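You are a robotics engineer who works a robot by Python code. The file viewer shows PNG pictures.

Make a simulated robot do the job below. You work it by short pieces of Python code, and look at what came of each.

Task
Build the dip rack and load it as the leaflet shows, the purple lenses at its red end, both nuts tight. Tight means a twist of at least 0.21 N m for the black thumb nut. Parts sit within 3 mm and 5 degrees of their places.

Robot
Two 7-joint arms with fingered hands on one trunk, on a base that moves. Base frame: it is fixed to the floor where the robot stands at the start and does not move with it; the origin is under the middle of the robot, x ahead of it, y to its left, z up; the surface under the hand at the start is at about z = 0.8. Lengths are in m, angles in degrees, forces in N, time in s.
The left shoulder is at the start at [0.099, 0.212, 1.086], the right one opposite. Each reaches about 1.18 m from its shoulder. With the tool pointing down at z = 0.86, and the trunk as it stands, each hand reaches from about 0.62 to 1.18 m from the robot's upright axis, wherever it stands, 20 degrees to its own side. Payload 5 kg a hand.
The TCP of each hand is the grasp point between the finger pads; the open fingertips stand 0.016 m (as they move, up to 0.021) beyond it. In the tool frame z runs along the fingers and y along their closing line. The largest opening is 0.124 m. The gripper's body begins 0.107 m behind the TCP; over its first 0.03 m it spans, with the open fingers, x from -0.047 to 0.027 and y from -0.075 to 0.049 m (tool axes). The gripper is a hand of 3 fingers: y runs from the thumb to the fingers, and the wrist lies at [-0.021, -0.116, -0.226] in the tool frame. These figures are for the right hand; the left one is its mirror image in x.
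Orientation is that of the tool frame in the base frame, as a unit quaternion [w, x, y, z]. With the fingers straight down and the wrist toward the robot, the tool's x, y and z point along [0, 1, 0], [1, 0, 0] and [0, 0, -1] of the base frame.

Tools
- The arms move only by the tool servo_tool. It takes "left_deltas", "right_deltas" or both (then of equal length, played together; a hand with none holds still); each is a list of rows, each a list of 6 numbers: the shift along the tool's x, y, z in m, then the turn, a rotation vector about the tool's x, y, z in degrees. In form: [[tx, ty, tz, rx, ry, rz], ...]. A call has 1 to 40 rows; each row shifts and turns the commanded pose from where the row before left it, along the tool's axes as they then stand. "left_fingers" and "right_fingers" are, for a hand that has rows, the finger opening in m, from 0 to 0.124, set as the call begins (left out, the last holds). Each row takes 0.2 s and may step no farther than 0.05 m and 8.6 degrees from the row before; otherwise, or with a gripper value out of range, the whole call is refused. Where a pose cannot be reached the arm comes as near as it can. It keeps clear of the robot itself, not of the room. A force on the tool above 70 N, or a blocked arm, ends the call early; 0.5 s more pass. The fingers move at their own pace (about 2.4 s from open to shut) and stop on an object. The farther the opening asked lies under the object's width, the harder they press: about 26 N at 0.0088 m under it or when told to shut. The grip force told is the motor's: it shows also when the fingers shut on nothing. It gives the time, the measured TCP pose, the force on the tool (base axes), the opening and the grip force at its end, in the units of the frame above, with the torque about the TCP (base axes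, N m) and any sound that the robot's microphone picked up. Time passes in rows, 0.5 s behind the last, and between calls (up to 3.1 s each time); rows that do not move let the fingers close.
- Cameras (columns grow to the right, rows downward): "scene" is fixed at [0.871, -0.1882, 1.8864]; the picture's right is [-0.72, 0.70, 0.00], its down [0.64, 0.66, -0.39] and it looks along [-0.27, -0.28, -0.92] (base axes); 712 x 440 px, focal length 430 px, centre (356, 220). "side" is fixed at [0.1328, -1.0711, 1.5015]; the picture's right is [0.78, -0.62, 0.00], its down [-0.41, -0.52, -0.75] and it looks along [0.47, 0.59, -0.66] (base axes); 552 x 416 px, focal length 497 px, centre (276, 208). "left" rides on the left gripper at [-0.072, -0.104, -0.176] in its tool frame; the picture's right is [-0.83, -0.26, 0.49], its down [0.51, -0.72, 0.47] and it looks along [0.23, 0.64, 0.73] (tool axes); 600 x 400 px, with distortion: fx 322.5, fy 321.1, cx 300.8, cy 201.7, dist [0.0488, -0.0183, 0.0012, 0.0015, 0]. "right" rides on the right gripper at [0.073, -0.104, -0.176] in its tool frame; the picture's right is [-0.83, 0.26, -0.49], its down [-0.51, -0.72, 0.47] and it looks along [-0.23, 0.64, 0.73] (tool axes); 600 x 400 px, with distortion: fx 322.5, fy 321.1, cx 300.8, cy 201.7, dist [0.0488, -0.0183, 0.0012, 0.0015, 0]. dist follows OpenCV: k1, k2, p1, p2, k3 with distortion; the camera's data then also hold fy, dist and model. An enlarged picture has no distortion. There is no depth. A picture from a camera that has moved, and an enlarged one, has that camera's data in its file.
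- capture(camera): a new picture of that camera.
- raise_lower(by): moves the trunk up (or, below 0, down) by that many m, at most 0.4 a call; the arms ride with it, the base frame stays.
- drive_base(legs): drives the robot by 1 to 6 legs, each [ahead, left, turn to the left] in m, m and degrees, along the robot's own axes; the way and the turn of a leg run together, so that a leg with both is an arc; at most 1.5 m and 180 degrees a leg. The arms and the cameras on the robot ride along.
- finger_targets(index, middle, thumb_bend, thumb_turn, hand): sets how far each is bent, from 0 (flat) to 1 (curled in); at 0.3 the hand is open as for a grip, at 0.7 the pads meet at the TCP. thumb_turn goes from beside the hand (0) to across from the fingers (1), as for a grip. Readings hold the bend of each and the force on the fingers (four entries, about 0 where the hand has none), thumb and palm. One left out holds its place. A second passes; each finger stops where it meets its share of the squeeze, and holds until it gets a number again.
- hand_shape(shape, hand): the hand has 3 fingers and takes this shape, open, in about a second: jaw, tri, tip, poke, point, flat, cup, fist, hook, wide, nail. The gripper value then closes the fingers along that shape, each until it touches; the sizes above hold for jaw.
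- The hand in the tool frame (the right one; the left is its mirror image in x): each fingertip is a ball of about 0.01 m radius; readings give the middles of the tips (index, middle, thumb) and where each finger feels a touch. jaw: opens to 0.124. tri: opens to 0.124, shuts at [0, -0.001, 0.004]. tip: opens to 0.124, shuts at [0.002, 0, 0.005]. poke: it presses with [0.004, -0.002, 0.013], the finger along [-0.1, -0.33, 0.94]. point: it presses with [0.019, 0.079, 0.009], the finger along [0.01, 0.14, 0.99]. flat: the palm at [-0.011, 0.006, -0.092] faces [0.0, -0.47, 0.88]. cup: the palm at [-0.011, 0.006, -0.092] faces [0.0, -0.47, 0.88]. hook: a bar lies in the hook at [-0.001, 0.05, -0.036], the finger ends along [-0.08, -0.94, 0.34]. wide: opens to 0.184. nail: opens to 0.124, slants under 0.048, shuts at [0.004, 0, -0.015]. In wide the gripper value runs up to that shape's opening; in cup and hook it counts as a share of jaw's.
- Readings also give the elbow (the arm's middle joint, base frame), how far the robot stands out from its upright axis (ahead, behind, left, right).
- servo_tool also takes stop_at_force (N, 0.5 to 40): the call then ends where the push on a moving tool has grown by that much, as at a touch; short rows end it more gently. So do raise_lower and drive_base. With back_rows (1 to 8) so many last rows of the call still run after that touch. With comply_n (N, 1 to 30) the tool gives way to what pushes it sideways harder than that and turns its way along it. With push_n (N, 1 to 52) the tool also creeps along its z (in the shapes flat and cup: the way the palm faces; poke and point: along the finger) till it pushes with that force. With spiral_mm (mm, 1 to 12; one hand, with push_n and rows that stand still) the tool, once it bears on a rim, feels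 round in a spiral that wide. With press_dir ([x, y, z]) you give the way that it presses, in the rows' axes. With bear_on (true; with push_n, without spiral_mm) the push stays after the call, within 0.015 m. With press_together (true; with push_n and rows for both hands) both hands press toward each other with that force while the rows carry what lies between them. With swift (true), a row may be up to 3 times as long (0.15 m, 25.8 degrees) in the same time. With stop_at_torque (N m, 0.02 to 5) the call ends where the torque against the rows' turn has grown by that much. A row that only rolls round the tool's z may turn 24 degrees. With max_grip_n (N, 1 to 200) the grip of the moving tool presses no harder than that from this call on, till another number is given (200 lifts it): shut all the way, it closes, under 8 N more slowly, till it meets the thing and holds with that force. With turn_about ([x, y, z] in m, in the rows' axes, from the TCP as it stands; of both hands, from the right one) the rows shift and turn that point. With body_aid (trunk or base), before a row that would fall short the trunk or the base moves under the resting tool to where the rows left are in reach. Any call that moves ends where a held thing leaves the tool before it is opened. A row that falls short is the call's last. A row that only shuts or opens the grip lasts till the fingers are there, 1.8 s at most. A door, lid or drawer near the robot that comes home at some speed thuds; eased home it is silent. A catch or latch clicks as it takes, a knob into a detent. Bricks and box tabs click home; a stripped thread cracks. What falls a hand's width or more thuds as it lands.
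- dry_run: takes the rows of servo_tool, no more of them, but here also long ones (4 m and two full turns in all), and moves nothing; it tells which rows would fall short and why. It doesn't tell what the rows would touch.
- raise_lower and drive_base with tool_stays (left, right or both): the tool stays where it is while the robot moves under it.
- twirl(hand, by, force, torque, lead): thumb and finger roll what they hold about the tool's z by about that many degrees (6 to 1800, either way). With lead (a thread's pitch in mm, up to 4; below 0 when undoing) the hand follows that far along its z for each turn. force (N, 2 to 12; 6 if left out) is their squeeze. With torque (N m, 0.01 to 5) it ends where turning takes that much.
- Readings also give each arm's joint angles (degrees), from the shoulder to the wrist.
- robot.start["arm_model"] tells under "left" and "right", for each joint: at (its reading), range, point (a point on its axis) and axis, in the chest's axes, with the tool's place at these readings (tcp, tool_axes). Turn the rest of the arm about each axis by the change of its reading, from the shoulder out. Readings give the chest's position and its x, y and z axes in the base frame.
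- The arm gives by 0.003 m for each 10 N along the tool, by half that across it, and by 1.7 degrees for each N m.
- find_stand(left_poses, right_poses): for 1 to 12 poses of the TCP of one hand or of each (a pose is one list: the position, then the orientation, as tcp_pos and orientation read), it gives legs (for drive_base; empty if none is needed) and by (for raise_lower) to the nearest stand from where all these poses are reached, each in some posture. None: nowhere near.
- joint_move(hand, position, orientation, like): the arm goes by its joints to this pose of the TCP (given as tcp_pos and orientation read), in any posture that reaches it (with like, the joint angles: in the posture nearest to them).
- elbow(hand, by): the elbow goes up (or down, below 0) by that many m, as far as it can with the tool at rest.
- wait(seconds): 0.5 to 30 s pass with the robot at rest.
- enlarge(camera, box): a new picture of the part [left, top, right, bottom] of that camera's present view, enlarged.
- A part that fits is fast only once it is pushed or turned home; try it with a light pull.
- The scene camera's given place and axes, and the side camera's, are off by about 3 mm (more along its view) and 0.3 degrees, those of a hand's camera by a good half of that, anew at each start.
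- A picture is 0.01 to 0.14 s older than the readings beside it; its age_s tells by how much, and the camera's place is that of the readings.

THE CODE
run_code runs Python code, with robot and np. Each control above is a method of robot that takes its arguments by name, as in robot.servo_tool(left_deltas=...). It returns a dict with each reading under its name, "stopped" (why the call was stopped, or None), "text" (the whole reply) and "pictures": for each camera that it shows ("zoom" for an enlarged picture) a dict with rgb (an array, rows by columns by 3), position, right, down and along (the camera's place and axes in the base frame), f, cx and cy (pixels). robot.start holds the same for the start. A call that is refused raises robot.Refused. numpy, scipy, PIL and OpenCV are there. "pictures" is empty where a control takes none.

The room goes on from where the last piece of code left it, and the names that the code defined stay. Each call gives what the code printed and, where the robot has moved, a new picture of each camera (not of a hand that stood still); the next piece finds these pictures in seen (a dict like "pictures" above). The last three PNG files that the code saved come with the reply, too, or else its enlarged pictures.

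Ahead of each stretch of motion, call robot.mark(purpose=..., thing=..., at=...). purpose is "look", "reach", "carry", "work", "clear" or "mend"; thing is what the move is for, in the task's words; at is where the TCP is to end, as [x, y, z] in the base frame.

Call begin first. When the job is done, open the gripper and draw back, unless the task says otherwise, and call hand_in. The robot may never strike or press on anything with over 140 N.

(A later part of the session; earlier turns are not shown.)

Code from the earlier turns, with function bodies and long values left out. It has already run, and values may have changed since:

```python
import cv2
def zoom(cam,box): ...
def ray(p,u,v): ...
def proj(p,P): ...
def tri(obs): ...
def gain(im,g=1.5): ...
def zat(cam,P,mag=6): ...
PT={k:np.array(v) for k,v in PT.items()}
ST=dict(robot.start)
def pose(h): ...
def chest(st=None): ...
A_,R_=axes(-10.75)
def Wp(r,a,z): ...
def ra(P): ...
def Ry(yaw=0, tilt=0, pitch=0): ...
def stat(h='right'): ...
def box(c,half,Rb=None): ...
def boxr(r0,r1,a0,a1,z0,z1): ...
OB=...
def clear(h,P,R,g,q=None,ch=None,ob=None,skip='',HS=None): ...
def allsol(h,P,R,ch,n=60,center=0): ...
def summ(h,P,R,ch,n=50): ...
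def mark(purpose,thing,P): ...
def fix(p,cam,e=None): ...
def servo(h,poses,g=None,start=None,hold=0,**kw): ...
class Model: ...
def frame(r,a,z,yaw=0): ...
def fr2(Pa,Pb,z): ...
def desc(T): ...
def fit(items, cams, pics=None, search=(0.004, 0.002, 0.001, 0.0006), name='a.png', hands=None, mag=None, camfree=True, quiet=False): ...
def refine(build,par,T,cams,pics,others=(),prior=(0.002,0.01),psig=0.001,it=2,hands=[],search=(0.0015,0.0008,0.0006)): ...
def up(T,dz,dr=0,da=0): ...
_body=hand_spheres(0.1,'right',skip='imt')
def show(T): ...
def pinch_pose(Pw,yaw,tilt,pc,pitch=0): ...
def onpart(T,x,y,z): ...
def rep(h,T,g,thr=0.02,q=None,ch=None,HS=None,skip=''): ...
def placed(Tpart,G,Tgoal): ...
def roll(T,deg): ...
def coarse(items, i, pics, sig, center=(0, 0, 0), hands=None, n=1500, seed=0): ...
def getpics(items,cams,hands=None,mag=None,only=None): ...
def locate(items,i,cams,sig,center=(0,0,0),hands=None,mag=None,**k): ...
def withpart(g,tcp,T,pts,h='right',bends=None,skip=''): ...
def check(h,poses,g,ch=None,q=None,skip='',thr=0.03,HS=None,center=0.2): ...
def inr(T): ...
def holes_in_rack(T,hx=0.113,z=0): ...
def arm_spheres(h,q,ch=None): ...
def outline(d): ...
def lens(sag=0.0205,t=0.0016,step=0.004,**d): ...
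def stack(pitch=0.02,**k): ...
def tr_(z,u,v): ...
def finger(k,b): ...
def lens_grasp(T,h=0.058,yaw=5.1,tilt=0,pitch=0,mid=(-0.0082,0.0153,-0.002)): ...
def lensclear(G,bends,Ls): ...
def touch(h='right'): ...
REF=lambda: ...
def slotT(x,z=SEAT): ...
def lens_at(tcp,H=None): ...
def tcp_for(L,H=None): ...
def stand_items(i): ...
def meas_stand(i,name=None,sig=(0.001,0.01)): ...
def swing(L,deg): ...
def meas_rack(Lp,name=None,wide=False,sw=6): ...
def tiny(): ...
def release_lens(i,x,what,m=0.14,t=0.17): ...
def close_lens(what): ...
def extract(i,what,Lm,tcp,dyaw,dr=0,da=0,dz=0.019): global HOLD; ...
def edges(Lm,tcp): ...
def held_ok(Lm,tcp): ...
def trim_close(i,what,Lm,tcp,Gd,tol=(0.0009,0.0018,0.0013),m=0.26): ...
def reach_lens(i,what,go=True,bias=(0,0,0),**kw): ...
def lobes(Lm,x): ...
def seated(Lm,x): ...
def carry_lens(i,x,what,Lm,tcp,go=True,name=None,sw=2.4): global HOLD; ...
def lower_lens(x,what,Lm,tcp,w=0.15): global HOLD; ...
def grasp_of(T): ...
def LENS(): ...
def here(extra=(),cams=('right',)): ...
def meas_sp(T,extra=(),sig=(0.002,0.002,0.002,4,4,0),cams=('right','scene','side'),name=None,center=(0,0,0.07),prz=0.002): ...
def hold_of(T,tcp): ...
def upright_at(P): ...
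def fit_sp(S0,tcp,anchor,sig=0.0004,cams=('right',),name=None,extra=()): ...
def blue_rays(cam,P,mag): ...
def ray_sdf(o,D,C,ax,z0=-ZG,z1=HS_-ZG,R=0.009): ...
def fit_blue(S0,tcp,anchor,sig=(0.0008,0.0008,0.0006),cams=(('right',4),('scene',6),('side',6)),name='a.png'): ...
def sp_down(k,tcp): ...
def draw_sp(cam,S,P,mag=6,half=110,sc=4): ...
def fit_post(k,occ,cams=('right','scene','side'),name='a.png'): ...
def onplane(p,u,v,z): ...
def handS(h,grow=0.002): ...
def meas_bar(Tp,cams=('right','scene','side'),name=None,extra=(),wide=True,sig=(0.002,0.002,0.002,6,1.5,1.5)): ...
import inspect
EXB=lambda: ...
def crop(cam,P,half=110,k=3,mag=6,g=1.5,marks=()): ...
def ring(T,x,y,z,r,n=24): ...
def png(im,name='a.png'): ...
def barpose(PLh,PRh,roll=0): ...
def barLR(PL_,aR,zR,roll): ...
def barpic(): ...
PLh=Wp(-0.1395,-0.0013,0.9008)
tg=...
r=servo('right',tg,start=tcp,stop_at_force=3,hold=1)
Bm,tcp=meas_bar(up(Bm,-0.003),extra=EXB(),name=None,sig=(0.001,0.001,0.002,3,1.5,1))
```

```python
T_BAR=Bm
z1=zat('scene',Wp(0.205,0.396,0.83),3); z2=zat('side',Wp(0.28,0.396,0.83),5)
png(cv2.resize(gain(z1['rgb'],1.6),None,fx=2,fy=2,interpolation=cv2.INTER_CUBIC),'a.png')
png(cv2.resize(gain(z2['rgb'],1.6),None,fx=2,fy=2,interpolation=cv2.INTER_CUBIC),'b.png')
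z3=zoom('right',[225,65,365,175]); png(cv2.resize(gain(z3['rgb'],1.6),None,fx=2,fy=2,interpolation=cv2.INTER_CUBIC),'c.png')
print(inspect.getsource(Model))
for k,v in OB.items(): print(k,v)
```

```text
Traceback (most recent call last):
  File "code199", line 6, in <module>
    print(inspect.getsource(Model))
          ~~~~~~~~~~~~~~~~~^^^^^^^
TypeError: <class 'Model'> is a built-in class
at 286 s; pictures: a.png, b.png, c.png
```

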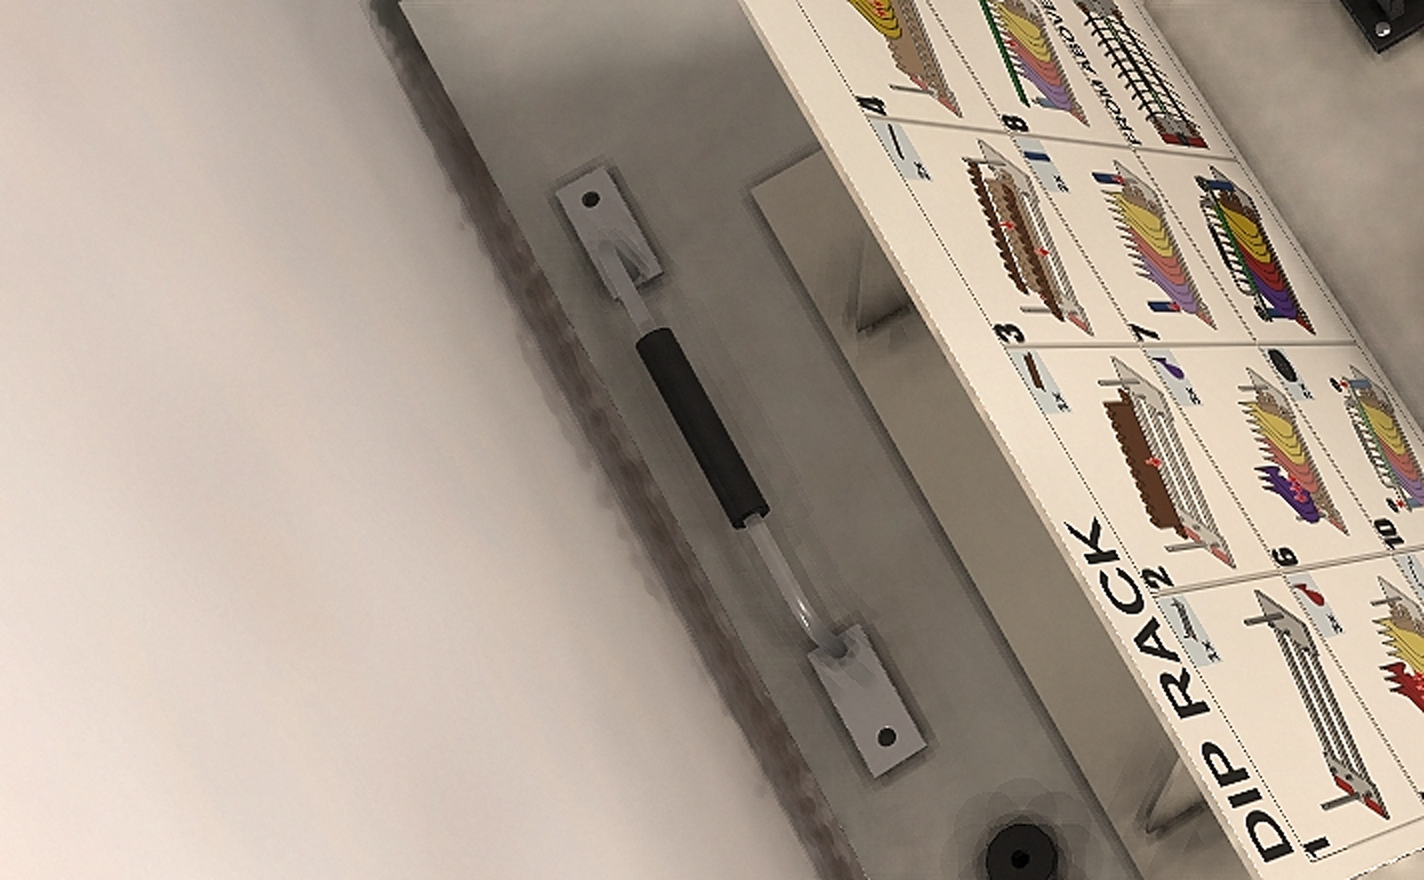

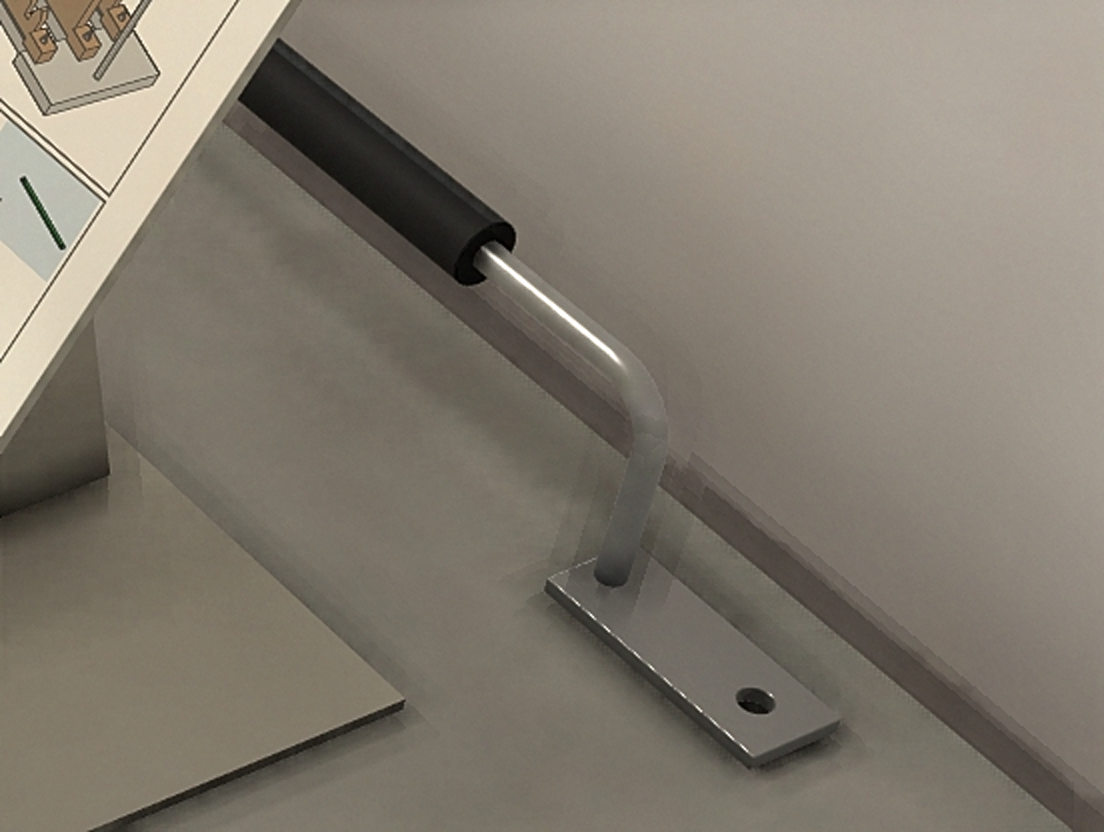

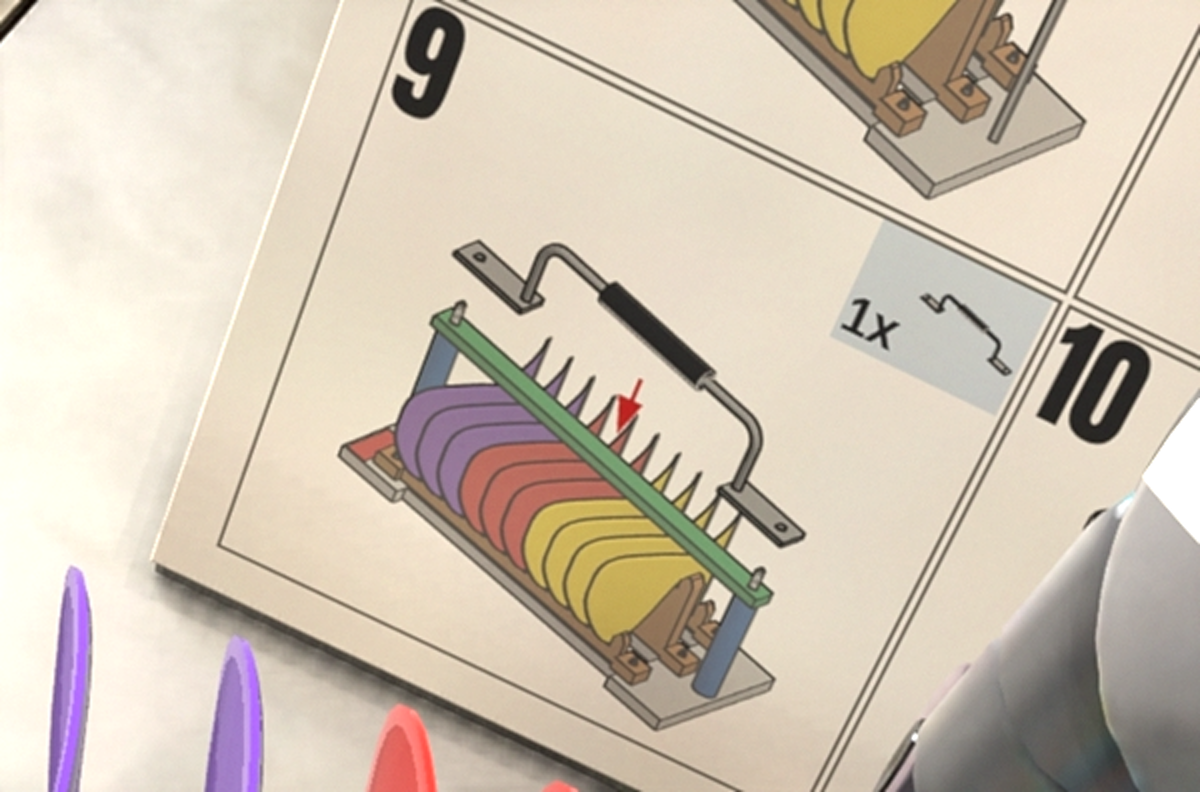

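```python
print(np.round(_body[0],3),_body[1])
for b in (0.3,0.5,0.6,0.65,0.7): print(b,{k:np.round(finger(k,b),3).tolist() for k in 'imt'})
```

```text
[[-0.02   0.036 -0.106  0.017]
 [-0.021  0.021 -0.116  0.017]
 [-0.022  0.006 -0.126  0.018]
 [-0.022 -0.01  -0.135  0.018]
 [-0.023 -0.025 -0.145  0.019]
 [-0.024 -0.04  -0.155  0.019]
 [-0.02   0.    -0.108  0.017]
 [-0.021 -0.012 -0.113  0.017]
 [-0.022 -0.023 -0.119  0.018]
 [-0.022 -0.035 -0.124  0.018]
 [-0.023 -0.046 -0.13   0.019]
 [-0.024 -0.058 -0.135  0.019]
 [ 0.011  0.036 -0.106  0.017]
 [ 0.01   0.021 -0.116  0.017]
 [ 0.009  0.006 -0.126  0.018]
 [ 0.009 -0.01  -0.135  0.018]
 [ 0.008 -0.025 -0.145  0.019]
 [ 0.007 -0.04  -0.155  0.019]
 [ 0.011  0.    -0.108  0.017]
 [ 0.01  -0.012 -0.113  0.017]
 [ 0.009 -0.023 -0.119  0.018]
 [ 0.009 -0.035 -0.124  0.018]
 [ 0.008 -0.046 -0.13   0.019]
 [ 0.007 -0.058 -0.135  0.019]
 [-0.021 -0.059 -0.2    0.013]
 [-0.006 -0.062 -0.198  0.013]
 [ 0.005 -0.071 -0.191  0.013]
 [ 0.009 -0.083 -0.182  0.013]
 [ 0.005 -0.095 -0.173  0.013]
 [-0.006 -0.104 -0.167  0.013]
 [-0.02  -0.107 -0.164  0.013]
 [-0.035 -0.104 -0.166  0.013]
 [-0.047 -0.096 -0.173  0.013]
 [-0.051 -0.084 -0.181  0.013]
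 [-0.048 -0.072 -0.19   0.013]
 [-0.037 -0.063 -0.197  0.013]
 [-0.022 -0.059 -0.2    0.013]
 [-0.021 -0.047 -0.184  0.013]
 [-0.006 -0.05  -0.182  0.013]
 [ 0.005 -0.059 -0.175  0.013]
 [ 0.009 -0.071 -0.166  0.013]
 [ 0.005 -0.083 -0.157  0.013]
 [-0.006 -0.091 -0.151  0.013]
 [-0.02  -0.095 -0.148  0.013]
 [-0.035 -0.092 -0.15   0.013]
 [-0.047 -0.084 -0.157  0.013]
 [-0.051 -0.072 -0.165  0.013]
 [-0.048 -0.06  -0.174  0.013]
 [-0.037 -0.051 -0.181  0.013]
 [-0.022 -0.047 -0.184  0.013]
 [ 0.076 -0.112 -0.185  0.022]
 [ 0.076 -0.112 -0.185  0.012]
 [ 0.061 -0.105 -0.184  0.012]
 [ 0.045 -0.098 -0.182  0.012]
 [ 0.03  -0.092 -0.181  0.012]
 [ 0.015 -0.085 -0.18   0.012]] ['palm', 'palm', 'palm', 'palm', 'palm', 'palm', 'palm', 'palm', 'palm', 'palm', 'palm', 'palm', 'palm', 'palm', 'palm', 'palm', 'palm', 'palm', 'palm', 'palm', 'palm', 'palm', 'palm', 'palm', 'flange', 'flange', 'flange', 'flange', 'flange', 'flange', 'flange', 'flange', 'flange', 'flange', 'flange', 'flange', 'flange', 'flange', 'flange', 'flange', 'flange', 'flange', 'flange', 'flange', 'flange', 'flange', 'flange', 'flange', 'flange', 'flange', 'cam', 'cam', 'cam', 'cam', 'cam', 'cam']
0.3 {'i': [[0.012, 0.036, -0.097], [0.01, 0.055, -0.045], [0.009, 0.066, -0.014], [0.009, 0.071, 0.004]], 'm': [[-0.016, 0.047, -0.102], [-0.016, 0.079, -0.049], [-0.016, 0.081, -0.013], [-0.016, 0.072, 0.005]], 't': [[0.0, -0.035, -0.11], [0.0, -0.048, -0.063], [0.0, -0.064, -0.024], [0.0, -0.072, 0.002]]}
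0.5 {'i': [[0.012, 0.037, -0.096], [0.01, 0.049, -0.044], [0.009, 0.046, -0.012], [0.008, 0.041, 0.005]], 'm': [[-0.016, 0.046, -0.102], [-0.016, 0.067, -0.046], [-0.016, 0.057, -0.01], [-0.016, 0.042, 0.005]], 't': [[0.0, -0.035, -0.11], [0.0, -0.047, -0.059], [0.0, -0.047, -0.02], [0.0, -0.041, 0.003]]}
0.6 {'i': [[0.012, 0.037, -0.095], [0.01, 0.045, -0.043], [0.009, 0.036, -0.011], [0.008, 0.025, 0.005]], 'm': [[-0.016, 0.046, -0.102], [-0.016, 0.06, -0.044], [-0.016, 0.044, -0.009], [-0.016, 0.026, 0.005]], 't': [[0.0, -0.035, -0.11], [0.0, -0.046, -0.057], [0.0, -0.038, -0.018], [0.0, -0.026, 0.003]]}
0.65 {'i': [[0.012, 0.037, -0.095], [0.01, 0.038, -0.042], [0.009, 0.027, -0.012], [0.008, 0.018, 0.005]], 'm': [[-0.016, 0.046, -0.102], [-0.016, 0.054, -0.042], [-0.016, 0.036, -0.008], [-0.016, 0.018, 0.005]], 't': [[0.0, -0.035, -0.11], [0.0, -0.043, -0.055], [0.0, -0.031, -0.018], [0.0, -0.018, 0.003]]}
0.7 {'i': [[0.012, 0.037, -0.095], [0.01, 0.032, -0.04], [0.009, 0.019, -0.012], [0.008, 0.01, 0.005]], 'm': [[-0.016, 0.046, -0.102], [-0.016, 0.048, -0.04], [-0.016, 0.028, -0.007], [-0.016, 0.01, 0.005]], 't': [[0.0, -0.035, -0.11], [0.0, -0.04, -0.054], [0.0, -0.024, -0.017], [0.0, -0.011, 0.003]]}
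at 286 s; pictures: none, as the robot has not moved
```

```python
def handle(x0=0.094,x1=0.153,w=0.012,th=0.004,hr=0.0036,lx=0.100,rr=0.0036,H=0.053,sl=0.045,sr=0.008,br=0.018):
    m=Model()
    for s in(-1,1):
        a,b=sorted((s*x0,s*x1)); m.box(a,b,-w,w,0,th); m.circle((s*0.14,0,th),hr)
        m.cylinder((s*lx,0,th),(s*lx,0,H-br),rr,6); m.cylinder((s*sl,0,H),(s*(lx-br),0,H),rr,8)
        pts=[(s*(lx-br+br*np.cos(t)),0,H-br+br*np.sin(t)) for t in np.linspace(0,np.pi/2,4)]
        for p,q in zip(pts,pts[1:]): m.cylinder(p,q,rr,1)
        for t in np.arange(16)*np.pi/8: m.pts.append(np.array([s*sl,sr*np.cos(t),H+sr*np.sin(t)])); m.tan.append(np.array([0,-np.sin(t),np.cos(t)]))
    m.cylinder((-sl,0,H),(sl,0,H),sr,24)
    return m
HP=dict(x0=0.094,x1=0.153,w=0.012,th=0.004,hr=0.0036,lx=0.100,rr=0.0036,H=0.053,sl=0.045,sr=0.008,br=0.018)
M_h=handle(**HP); T_H=fr2(PT['HL'],PT['HR'],0.8004); print(desc(T_H))
M_leaf=Model(); M_leaf.solid([np.array([r_,a_+da_,z_]) for r_ in(-0.109,0.312) for a_,z_ in((0.145,0.804),(0.295,1.065)) for da_ in(0,0.004)])
T_leaf=frame(0,0,0,0); print(desc(T_leaf))
LEAF=(M_leaf,T_leaf,'occ')
items=[(M_h,T_H,(0.002,0.01)),LEAF]
pics=getpics(items,['scene','side'])
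T_H=fit(items,['scene','side'],pics=pics,search=(0.003,0.0015,0.001),name=None)[0]
HP,T_H,M_h=refine(handle,HP,T_H,['scene','side'],pics,others=[LEAF],it=3,psig=0.002)
T_H=fit([(M_h,T_H,(0.002,0.01)),LEAF],['scene','side'],pics=pics,search=(0.001,0.0006),name='a.png')[0]
```

```text
raz [205.3  396.53 800.4 ] mm  yaw 0.08 pitch 0.00 roll 0.00
raz [0. 0. 0.] mm  yaw 0.00 pitch 0.00 roll 0.00
{('scene', 0): (298, 0.16), ('side', 0): (166, 0.15)}
item 0 raz [205.45 396.72 799.65] mm  yaw 0.11 pitch -0.13 roll 0.21 sd [0.06 0.11 0.15] [0.08 0.1  0.03]
{'x0': np.float64(93.67), 'x1': np.float64(153.89), 'w': np.float64(11.89), 'th': np.float64(3.52), 'hr': np.float64(3.66), 'lx': np.float64(98.07), 'rr': np.float64(3.51), 'H': np.float64(51.94), 'sl': np.float64(44.67), 'sr': np.float64(7.86), 'br': np.float64(14.35)} raz [205.3  396.59 800.7 ] mm  yaw 0.11 pitch 0.03 roll 0.05
{('scene', 0): (305, 0.07), ('side', 0): (168, 0.05)}
item 0 raz [205.3  396.59 800.72] mm  yaw 0.11 pitch 0.04 roll 0.06 sd [0.06 0.09 0.14] [0.07 0.09 0.02]
at 286 s; pictures: a.png
```

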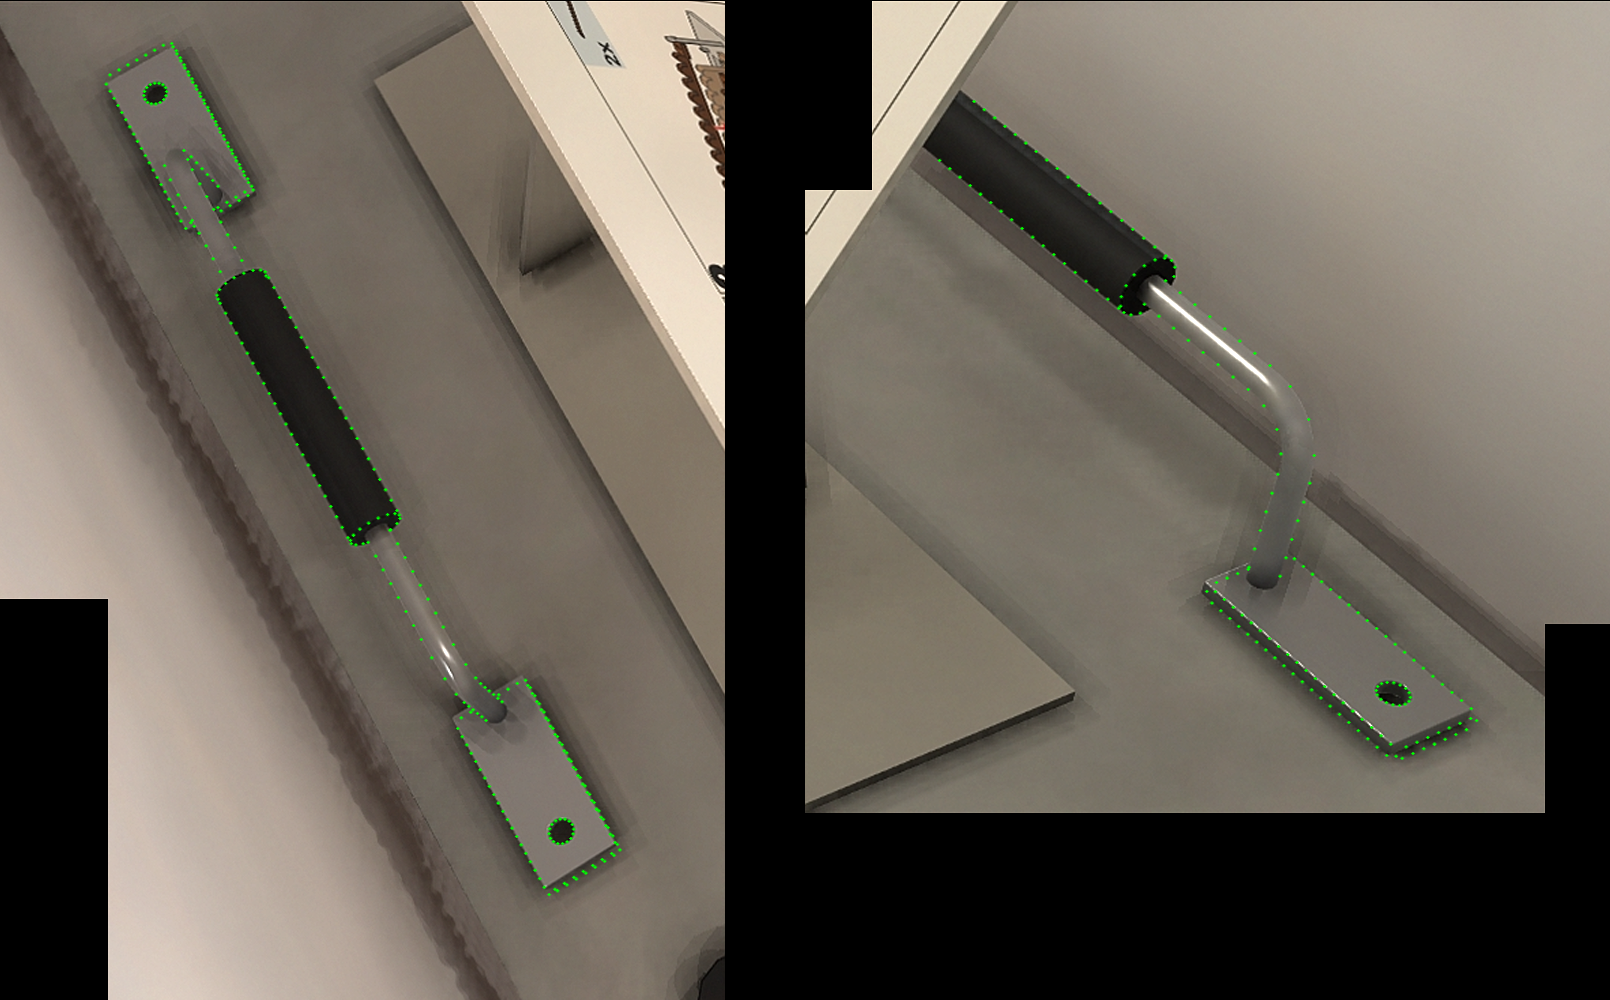

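```python
HP.update(x1=0.152,x0=0.092,th=0.004,H=0.0524); M_h=handle(**HP); T_H=up(T_H,-0.0004)
HP,T_H,M_h=refine(handle,HP,T_H,['scene','side'],pics,others=[LEAF],it=2,psig=0.001,search=(0.0008,0.0006))
T_H=fit([(M_h,T_H,(0.002,0.01)),LEAF],['scene','side'],pics=pics,search=(0.001,0.0006),name='a.png')[0]
z=zoom('side',[300,60,552,330]); png(cv2.resize(gain(z['rgb'],1.6),None,fx=2,fy=2,interpolation=cv2.INTER_CUBIC),'b.png')
z=zoom('scene',[130,150,400,440]); png(cv2.resize(gain(z['rgb'],1.6),None,fx=2,fy=2,interpolation=cv2.INTER_CUBIC),'c.png')
```

```text
{'x0': np.float64(91.99), 'x1': np.float64(151.83), 'w': np.float64(11.9), 'th': np.float64(3.41), 'hr': np.float64(3.66), 'lx': np.float64(97.97), 'rr': np.float64(3.51), 'H': np.float64(51.86), 'sl': np.float64(44.67), 'sr': np.float64(7.86), 'br': np.float64(13.82)} raz [205.32 396.59 800.79] mm  yaw 0.10 pitch 0.02 roll 0.06
{('scene', 0): (310, 0.06), ('side', 0): (172, 0.05)}
item 0 raz [205.33 396.59 800.79] mm  yaw 0.11 pitch 0.03 roll 0.06 sd [0.06 0.09 0.13] [0.07 0.09 0.02]
at 286 s; pictures: a.png, b.png, c.png
```

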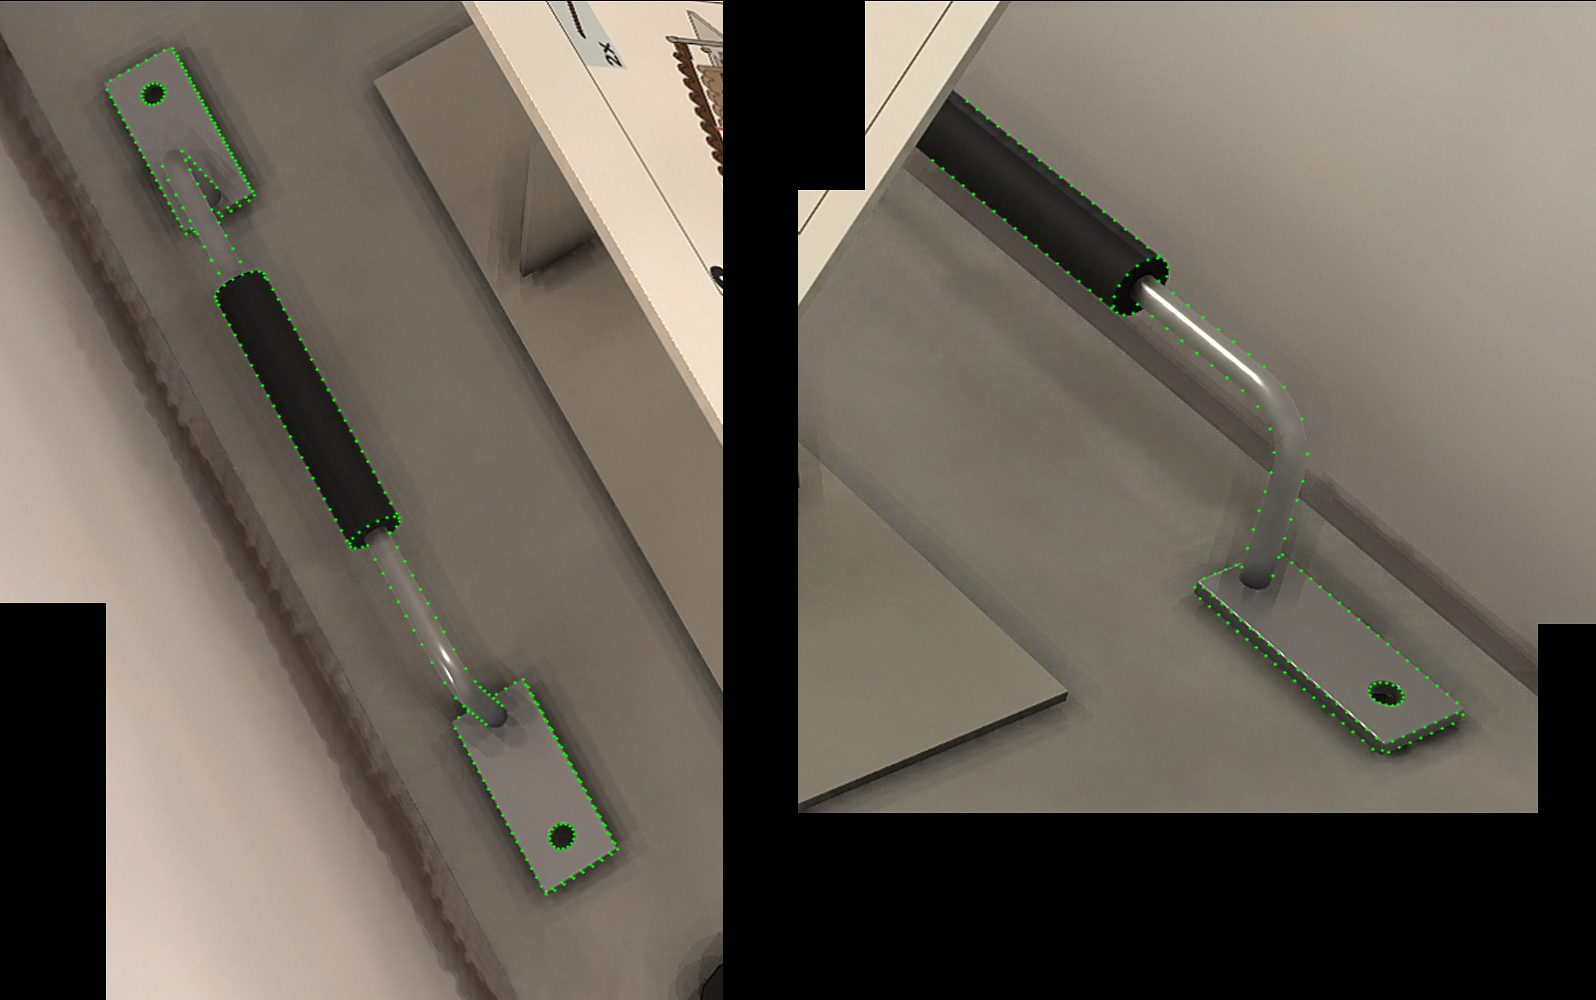

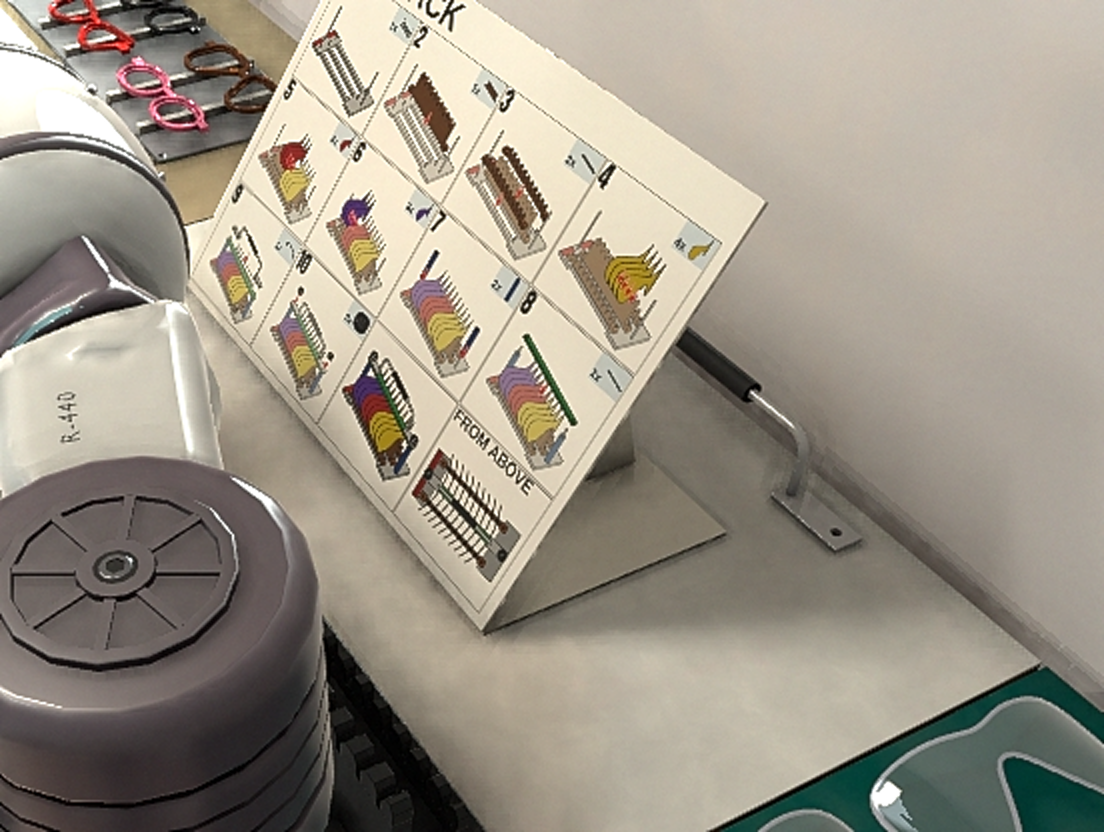

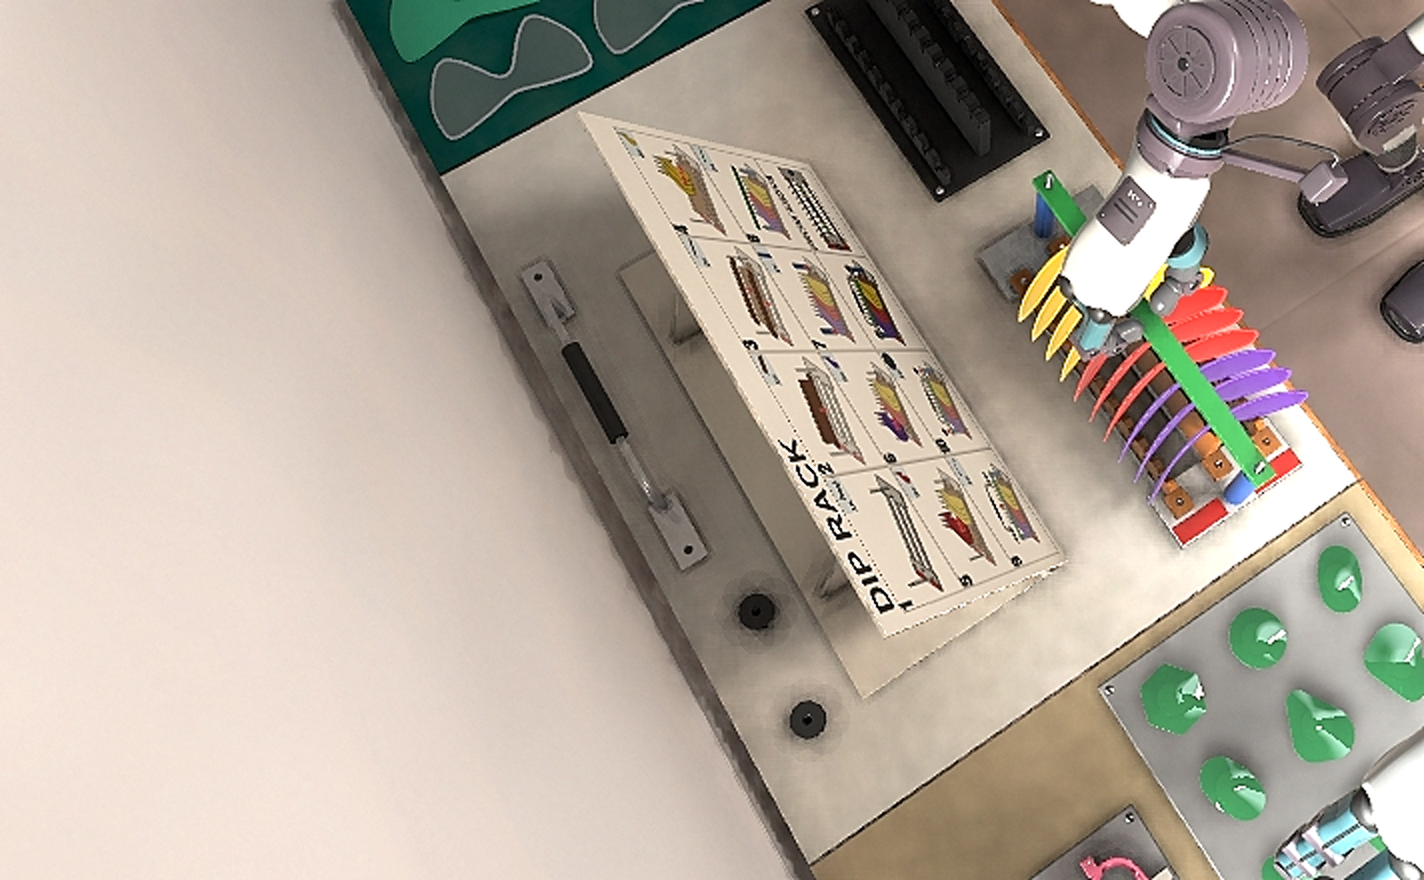

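```python
def overlay(cam,P,mag,lines,k=2,g=1.8):
    z=zat(cam,P,mag); zf=fix(z,cam); im=cv2.resize(gain(z['rgb'],g),None,fx=k,fy=k,interpolation=cv2.INTER_CUBIC).copy()
    for A,B,col in lines:
        for t in np.linspace(0,1,int(np.linalg.norm(np.array(B)-A)/0.005)+2):
            u,v=proj(zf,A+(B-A)*t); cv2.circle(im,(int(round(u*k)),int(round(v*k))),1,col,-1)
    return im,zf
L=[]
for r_ in(-0.024,0.229):
    c=OB['strut1'][0]; d=OB['strut1'][2][:,2]
    L.append((Wp(r_,*(c[1:]+[0.008*0.9,0.008*0.42]-d[1:]*0.1)),Wp(r_,*(c[1:]+[0.008*0.9,0.008*0.42]+d[1:]*0.1)),(255,0,0)))
L+=[(Wp(-0.109,0.295,1.065),Wp(0.312,0.295,1.065),(0,255,0)),(Wp(0.312,0.145,0.804),Wp(0.312,0.295,1.065),(0,255,0)),(Wp(-0.109,0.337,0.804),Wp(0.312,0.337,0.804),(0,255,255)),(Wp(-0.2,0.43,0.8),Wp(0.5,0.43,0.8),(255,255,0)),(Wp(-0.2,0.447,0.8),Wp(0.5,0.447,0.8),(255,0,255))]
im,zs=overlay('side',Wp(0.25,0.3,0.9),3,L); png(im,'a.png')
im,zc=overlay('scene',Wp(0.2,0.33,0.85),5,L); png(im,'b.png')
```

```text
at 286 s; pictures: a.png, b.png
```

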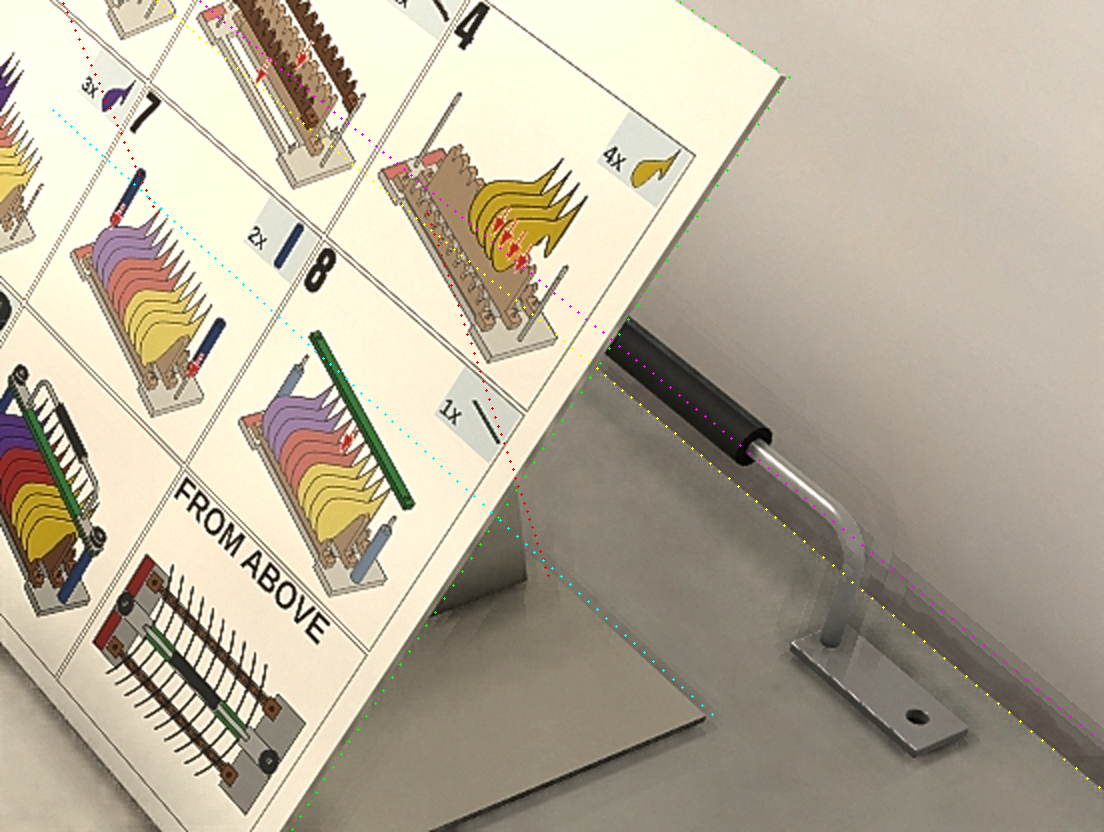

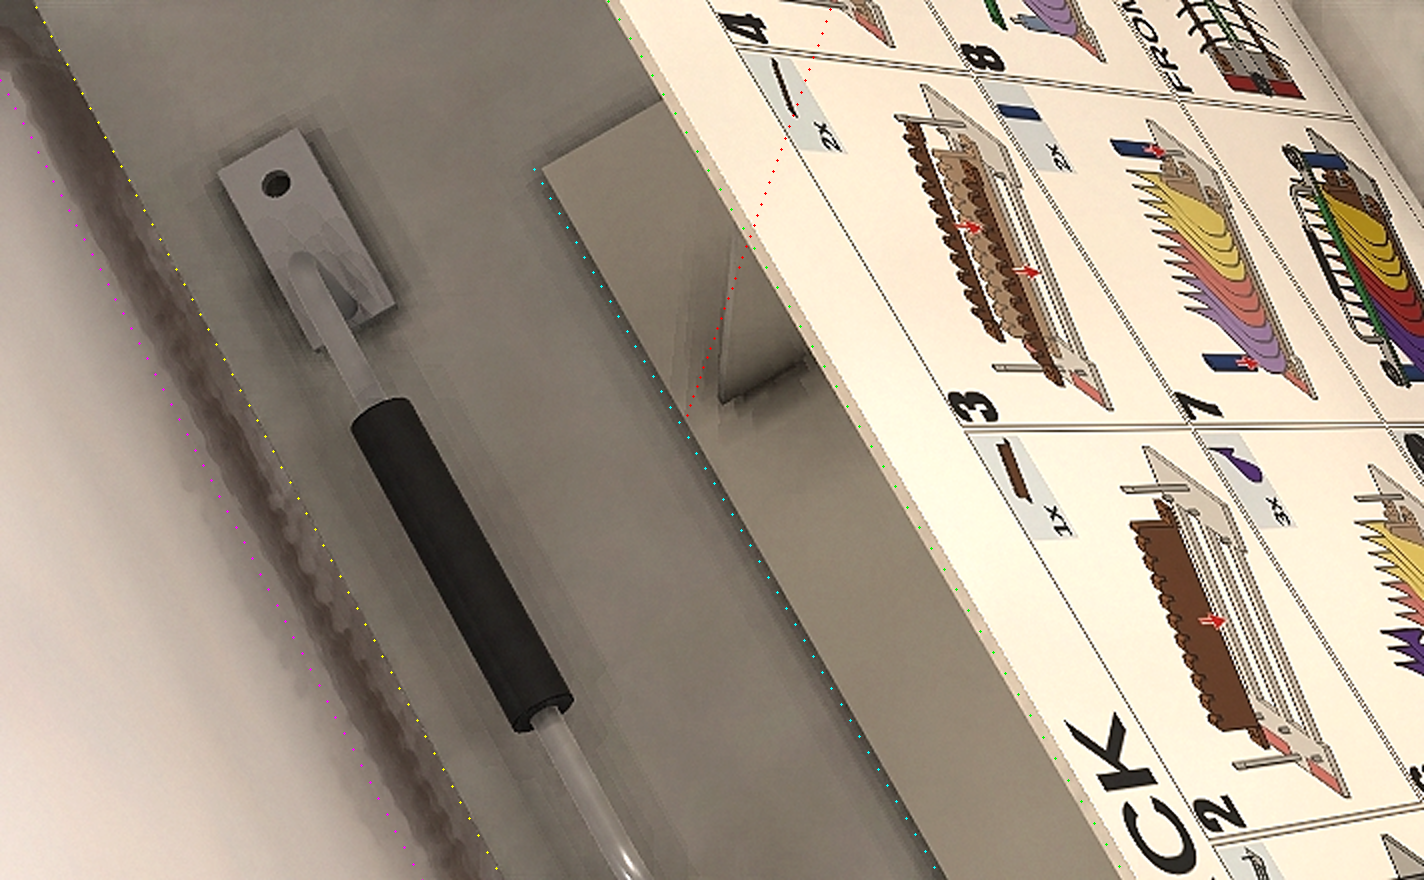

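```python
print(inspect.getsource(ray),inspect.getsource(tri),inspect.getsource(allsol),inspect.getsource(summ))
def rayd(z,u,v):
    d=z['along']+z['right']*(u-z['cx'])/z['f']+z['down']*(v-z['cy'])/z['f']; return d/np.linalg.norm(d)
def tri2(*obs):
    A=np.zeros((3,3));b=np.zeros(3)
    for z,u,v in obs:
        d=rayd(z,u,v); M=np.eye(3)-np.outer(d,d); A+=M; b+=M@z['position']
    return np.linalg.solve(A,b)
B0=tri2((zs,263,289),(zc,361,201)); print(ra(B0))
for z,u,v in((zs,259.5,245),(zc,368.5,118.5)):
    d=rayd(z,u,v); t=(B0-z['position'])@R_/(d@R_); print(ra(z['position']+d*t))
print(ra(tri2((zs,353,359),(zc,271,85))))
print(ST['robot x, y, heading'],ra(chest()[0]),[k for k in ST])
```

```text
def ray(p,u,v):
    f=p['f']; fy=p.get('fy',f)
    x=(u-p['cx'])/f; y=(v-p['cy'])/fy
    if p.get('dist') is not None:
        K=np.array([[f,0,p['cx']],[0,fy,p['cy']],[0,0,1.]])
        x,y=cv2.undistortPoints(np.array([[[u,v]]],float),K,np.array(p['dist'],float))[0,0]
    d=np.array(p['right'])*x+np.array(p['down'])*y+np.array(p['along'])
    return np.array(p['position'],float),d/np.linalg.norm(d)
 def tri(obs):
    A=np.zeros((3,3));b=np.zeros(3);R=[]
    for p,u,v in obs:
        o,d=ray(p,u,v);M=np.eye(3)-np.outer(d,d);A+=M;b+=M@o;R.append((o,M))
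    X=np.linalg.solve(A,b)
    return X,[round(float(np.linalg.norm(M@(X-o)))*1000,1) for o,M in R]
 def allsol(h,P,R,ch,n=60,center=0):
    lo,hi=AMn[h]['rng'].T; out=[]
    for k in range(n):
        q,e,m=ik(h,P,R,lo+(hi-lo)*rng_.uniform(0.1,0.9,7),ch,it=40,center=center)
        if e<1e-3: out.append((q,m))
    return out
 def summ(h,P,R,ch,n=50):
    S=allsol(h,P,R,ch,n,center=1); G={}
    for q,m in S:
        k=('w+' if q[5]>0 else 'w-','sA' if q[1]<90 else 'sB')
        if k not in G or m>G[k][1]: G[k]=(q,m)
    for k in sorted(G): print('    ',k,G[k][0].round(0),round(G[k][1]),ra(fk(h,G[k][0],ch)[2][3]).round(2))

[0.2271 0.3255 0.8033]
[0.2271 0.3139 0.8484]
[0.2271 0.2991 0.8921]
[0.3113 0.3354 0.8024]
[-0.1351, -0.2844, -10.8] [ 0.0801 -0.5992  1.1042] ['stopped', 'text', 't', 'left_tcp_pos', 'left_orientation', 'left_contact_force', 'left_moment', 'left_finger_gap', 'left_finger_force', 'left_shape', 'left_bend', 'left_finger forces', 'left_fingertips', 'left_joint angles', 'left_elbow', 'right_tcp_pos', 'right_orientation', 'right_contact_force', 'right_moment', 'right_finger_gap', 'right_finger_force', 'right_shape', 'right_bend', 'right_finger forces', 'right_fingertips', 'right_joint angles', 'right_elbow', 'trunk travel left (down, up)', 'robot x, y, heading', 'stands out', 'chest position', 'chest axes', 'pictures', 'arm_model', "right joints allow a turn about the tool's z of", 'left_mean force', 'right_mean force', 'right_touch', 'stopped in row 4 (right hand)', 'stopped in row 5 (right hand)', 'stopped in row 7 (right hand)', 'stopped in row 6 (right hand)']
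at 286 s; pictures: none, as the robot has not moved
```

```python
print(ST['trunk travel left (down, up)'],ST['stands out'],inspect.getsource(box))
def strut(r_):
    e=np.array([0,-0.297,1.]);e/=np.linalg.norm(e); n=np.array([0,e[2],-e[1]]); c=np.array([r_,0.3255,0.803])+e*0.1-n*0.02
    return (c,np.array([0.003,0.02,0.105]),np.stack([[1,0,0],n,e],1))
OB['strut1']=strut(-0.025); OB['strut2']=strut(0.227)
OB['bar']=boxr(-0.151,0.151,-0.0105,0.009,0.897,0.905)
SLV=onpart(T_H,0,0,HP['H']); print(ra(SLV))
def hgrasp(h,yaw,tilt,pitch=0,dx=0.0):
    sx=1 if h=='right' else -1
    R=Ry(yaw+0.1,tilt,pitch); return SLV-R@np.array([-0.002*sx+dx,0,0.003]),R
OBh={k:OB[k] for k in('leaflet','leafbase','wall','table','strut2')}
for yaw in(180,0):
  for pitch in(-20,0,20):
    for tilt in ((24,28,32,36,40) if yaw else (-30,-20,0,20)):
        G=hgrasp('right',yaw,tilt,pitch); c=clear('right',*G,0.034,ob=OBh)
        print(yaw,tilt,pitch,'wrist',ra(G[0]+G[1]@[-0.021,-0.116,-0.226]).round(3),{k:(round(v[0]*1000),v[1]) for k,v in c.items() if v[0]<0.03})
```

```text
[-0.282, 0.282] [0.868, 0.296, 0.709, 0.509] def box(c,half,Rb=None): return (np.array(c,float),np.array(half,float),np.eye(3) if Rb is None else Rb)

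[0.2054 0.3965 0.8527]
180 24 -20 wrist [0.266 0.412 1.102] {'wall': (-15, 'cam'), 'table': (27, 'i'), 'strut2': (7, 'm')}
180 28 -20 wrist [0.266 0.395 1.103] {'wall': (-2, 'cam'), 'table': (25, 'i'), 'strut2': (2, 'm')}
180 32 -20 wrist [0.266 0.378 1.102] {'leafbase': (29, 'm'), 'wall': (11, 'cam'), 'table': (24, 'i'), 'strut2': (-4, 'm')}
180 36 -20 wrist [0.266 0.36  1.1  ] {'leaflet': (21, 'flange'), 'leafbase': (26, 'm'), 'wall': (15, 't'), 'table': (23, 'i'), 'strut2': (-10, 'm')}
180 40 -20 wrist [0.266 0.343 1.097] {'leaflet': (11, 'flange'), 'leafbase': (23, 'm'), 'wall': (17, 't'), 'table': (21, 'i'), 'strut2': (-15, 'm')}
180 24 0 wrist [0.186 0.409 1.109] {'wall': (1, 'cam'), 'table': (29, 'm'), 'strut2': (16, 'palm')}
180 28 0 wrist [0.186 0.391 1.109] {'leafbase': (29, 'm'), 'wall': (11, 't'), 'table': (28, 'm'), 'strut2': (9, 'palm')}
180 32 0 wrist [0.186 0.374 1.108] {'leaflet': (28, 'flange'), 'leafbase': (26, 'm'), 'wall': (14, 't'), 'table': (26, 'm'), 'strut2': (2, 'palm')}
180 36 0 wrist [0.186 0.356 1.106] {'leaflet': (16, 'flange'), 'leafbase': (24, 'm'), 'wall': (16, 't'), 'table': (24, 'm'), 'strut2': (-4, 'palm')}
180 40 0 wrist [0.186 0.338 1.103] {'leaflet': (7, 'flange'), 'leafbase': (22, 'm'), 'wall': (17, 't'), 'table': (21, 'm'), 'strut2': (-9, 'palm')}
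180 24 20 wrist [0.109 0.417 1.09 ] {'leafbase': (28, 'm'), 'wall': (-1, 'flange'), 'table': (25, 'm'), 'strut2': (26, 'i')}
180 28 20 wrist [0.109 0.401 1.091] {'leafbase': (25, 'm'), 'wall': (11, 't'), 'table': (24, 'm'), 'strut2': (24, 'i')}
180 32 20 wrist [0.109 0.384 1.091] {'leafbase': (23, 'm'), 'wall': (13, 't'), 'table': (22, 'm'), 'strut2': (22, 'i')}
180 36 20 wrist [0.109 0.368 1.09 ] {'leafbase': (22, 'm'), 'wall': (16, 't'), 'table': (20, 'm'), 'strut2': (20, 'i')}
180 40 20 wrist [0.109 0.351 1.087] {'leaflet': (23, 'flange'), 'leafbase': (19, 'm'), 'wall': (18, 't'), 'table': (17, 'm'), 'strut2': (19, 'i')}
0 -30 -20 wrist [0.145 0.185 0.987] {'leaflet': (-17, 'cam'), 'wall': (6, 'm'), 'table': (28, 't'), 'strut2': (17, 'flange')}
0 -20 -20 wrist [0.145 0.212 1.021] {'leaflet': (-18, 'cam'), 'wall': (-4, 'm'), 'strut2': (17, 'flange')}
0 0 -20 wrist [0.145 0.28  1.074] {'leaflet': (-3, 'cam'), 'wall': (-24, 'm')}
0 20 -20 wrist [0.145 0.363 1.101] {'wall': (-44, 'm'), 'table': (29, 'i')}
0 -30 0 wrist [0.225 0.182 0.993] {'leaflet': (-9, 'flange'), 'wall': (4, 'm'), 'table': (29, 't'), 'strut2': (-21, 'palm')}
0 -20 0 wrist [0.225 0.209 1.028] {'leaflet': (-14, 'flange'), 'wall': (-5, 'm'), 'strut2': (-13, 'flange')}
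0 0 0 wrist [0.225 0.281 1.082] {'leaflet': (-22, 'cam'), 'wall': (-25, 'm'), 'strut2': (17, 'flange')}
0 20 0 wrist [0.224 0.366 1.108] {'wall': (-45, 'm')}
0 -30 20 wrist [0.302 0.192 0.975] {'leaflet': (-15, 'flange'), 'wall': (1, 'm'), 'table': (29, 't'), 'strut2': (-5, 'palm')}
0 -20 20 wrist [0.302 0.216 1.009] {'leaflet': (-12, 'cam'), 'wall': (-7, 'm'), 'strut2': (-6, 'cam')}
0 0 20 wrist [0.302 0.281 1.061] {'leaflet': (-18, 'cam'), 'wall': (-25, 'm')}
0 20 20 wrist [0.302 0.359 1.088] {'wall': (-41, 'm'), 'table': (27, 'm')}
at 286 s; pictures: none, as the robot has not moved
```

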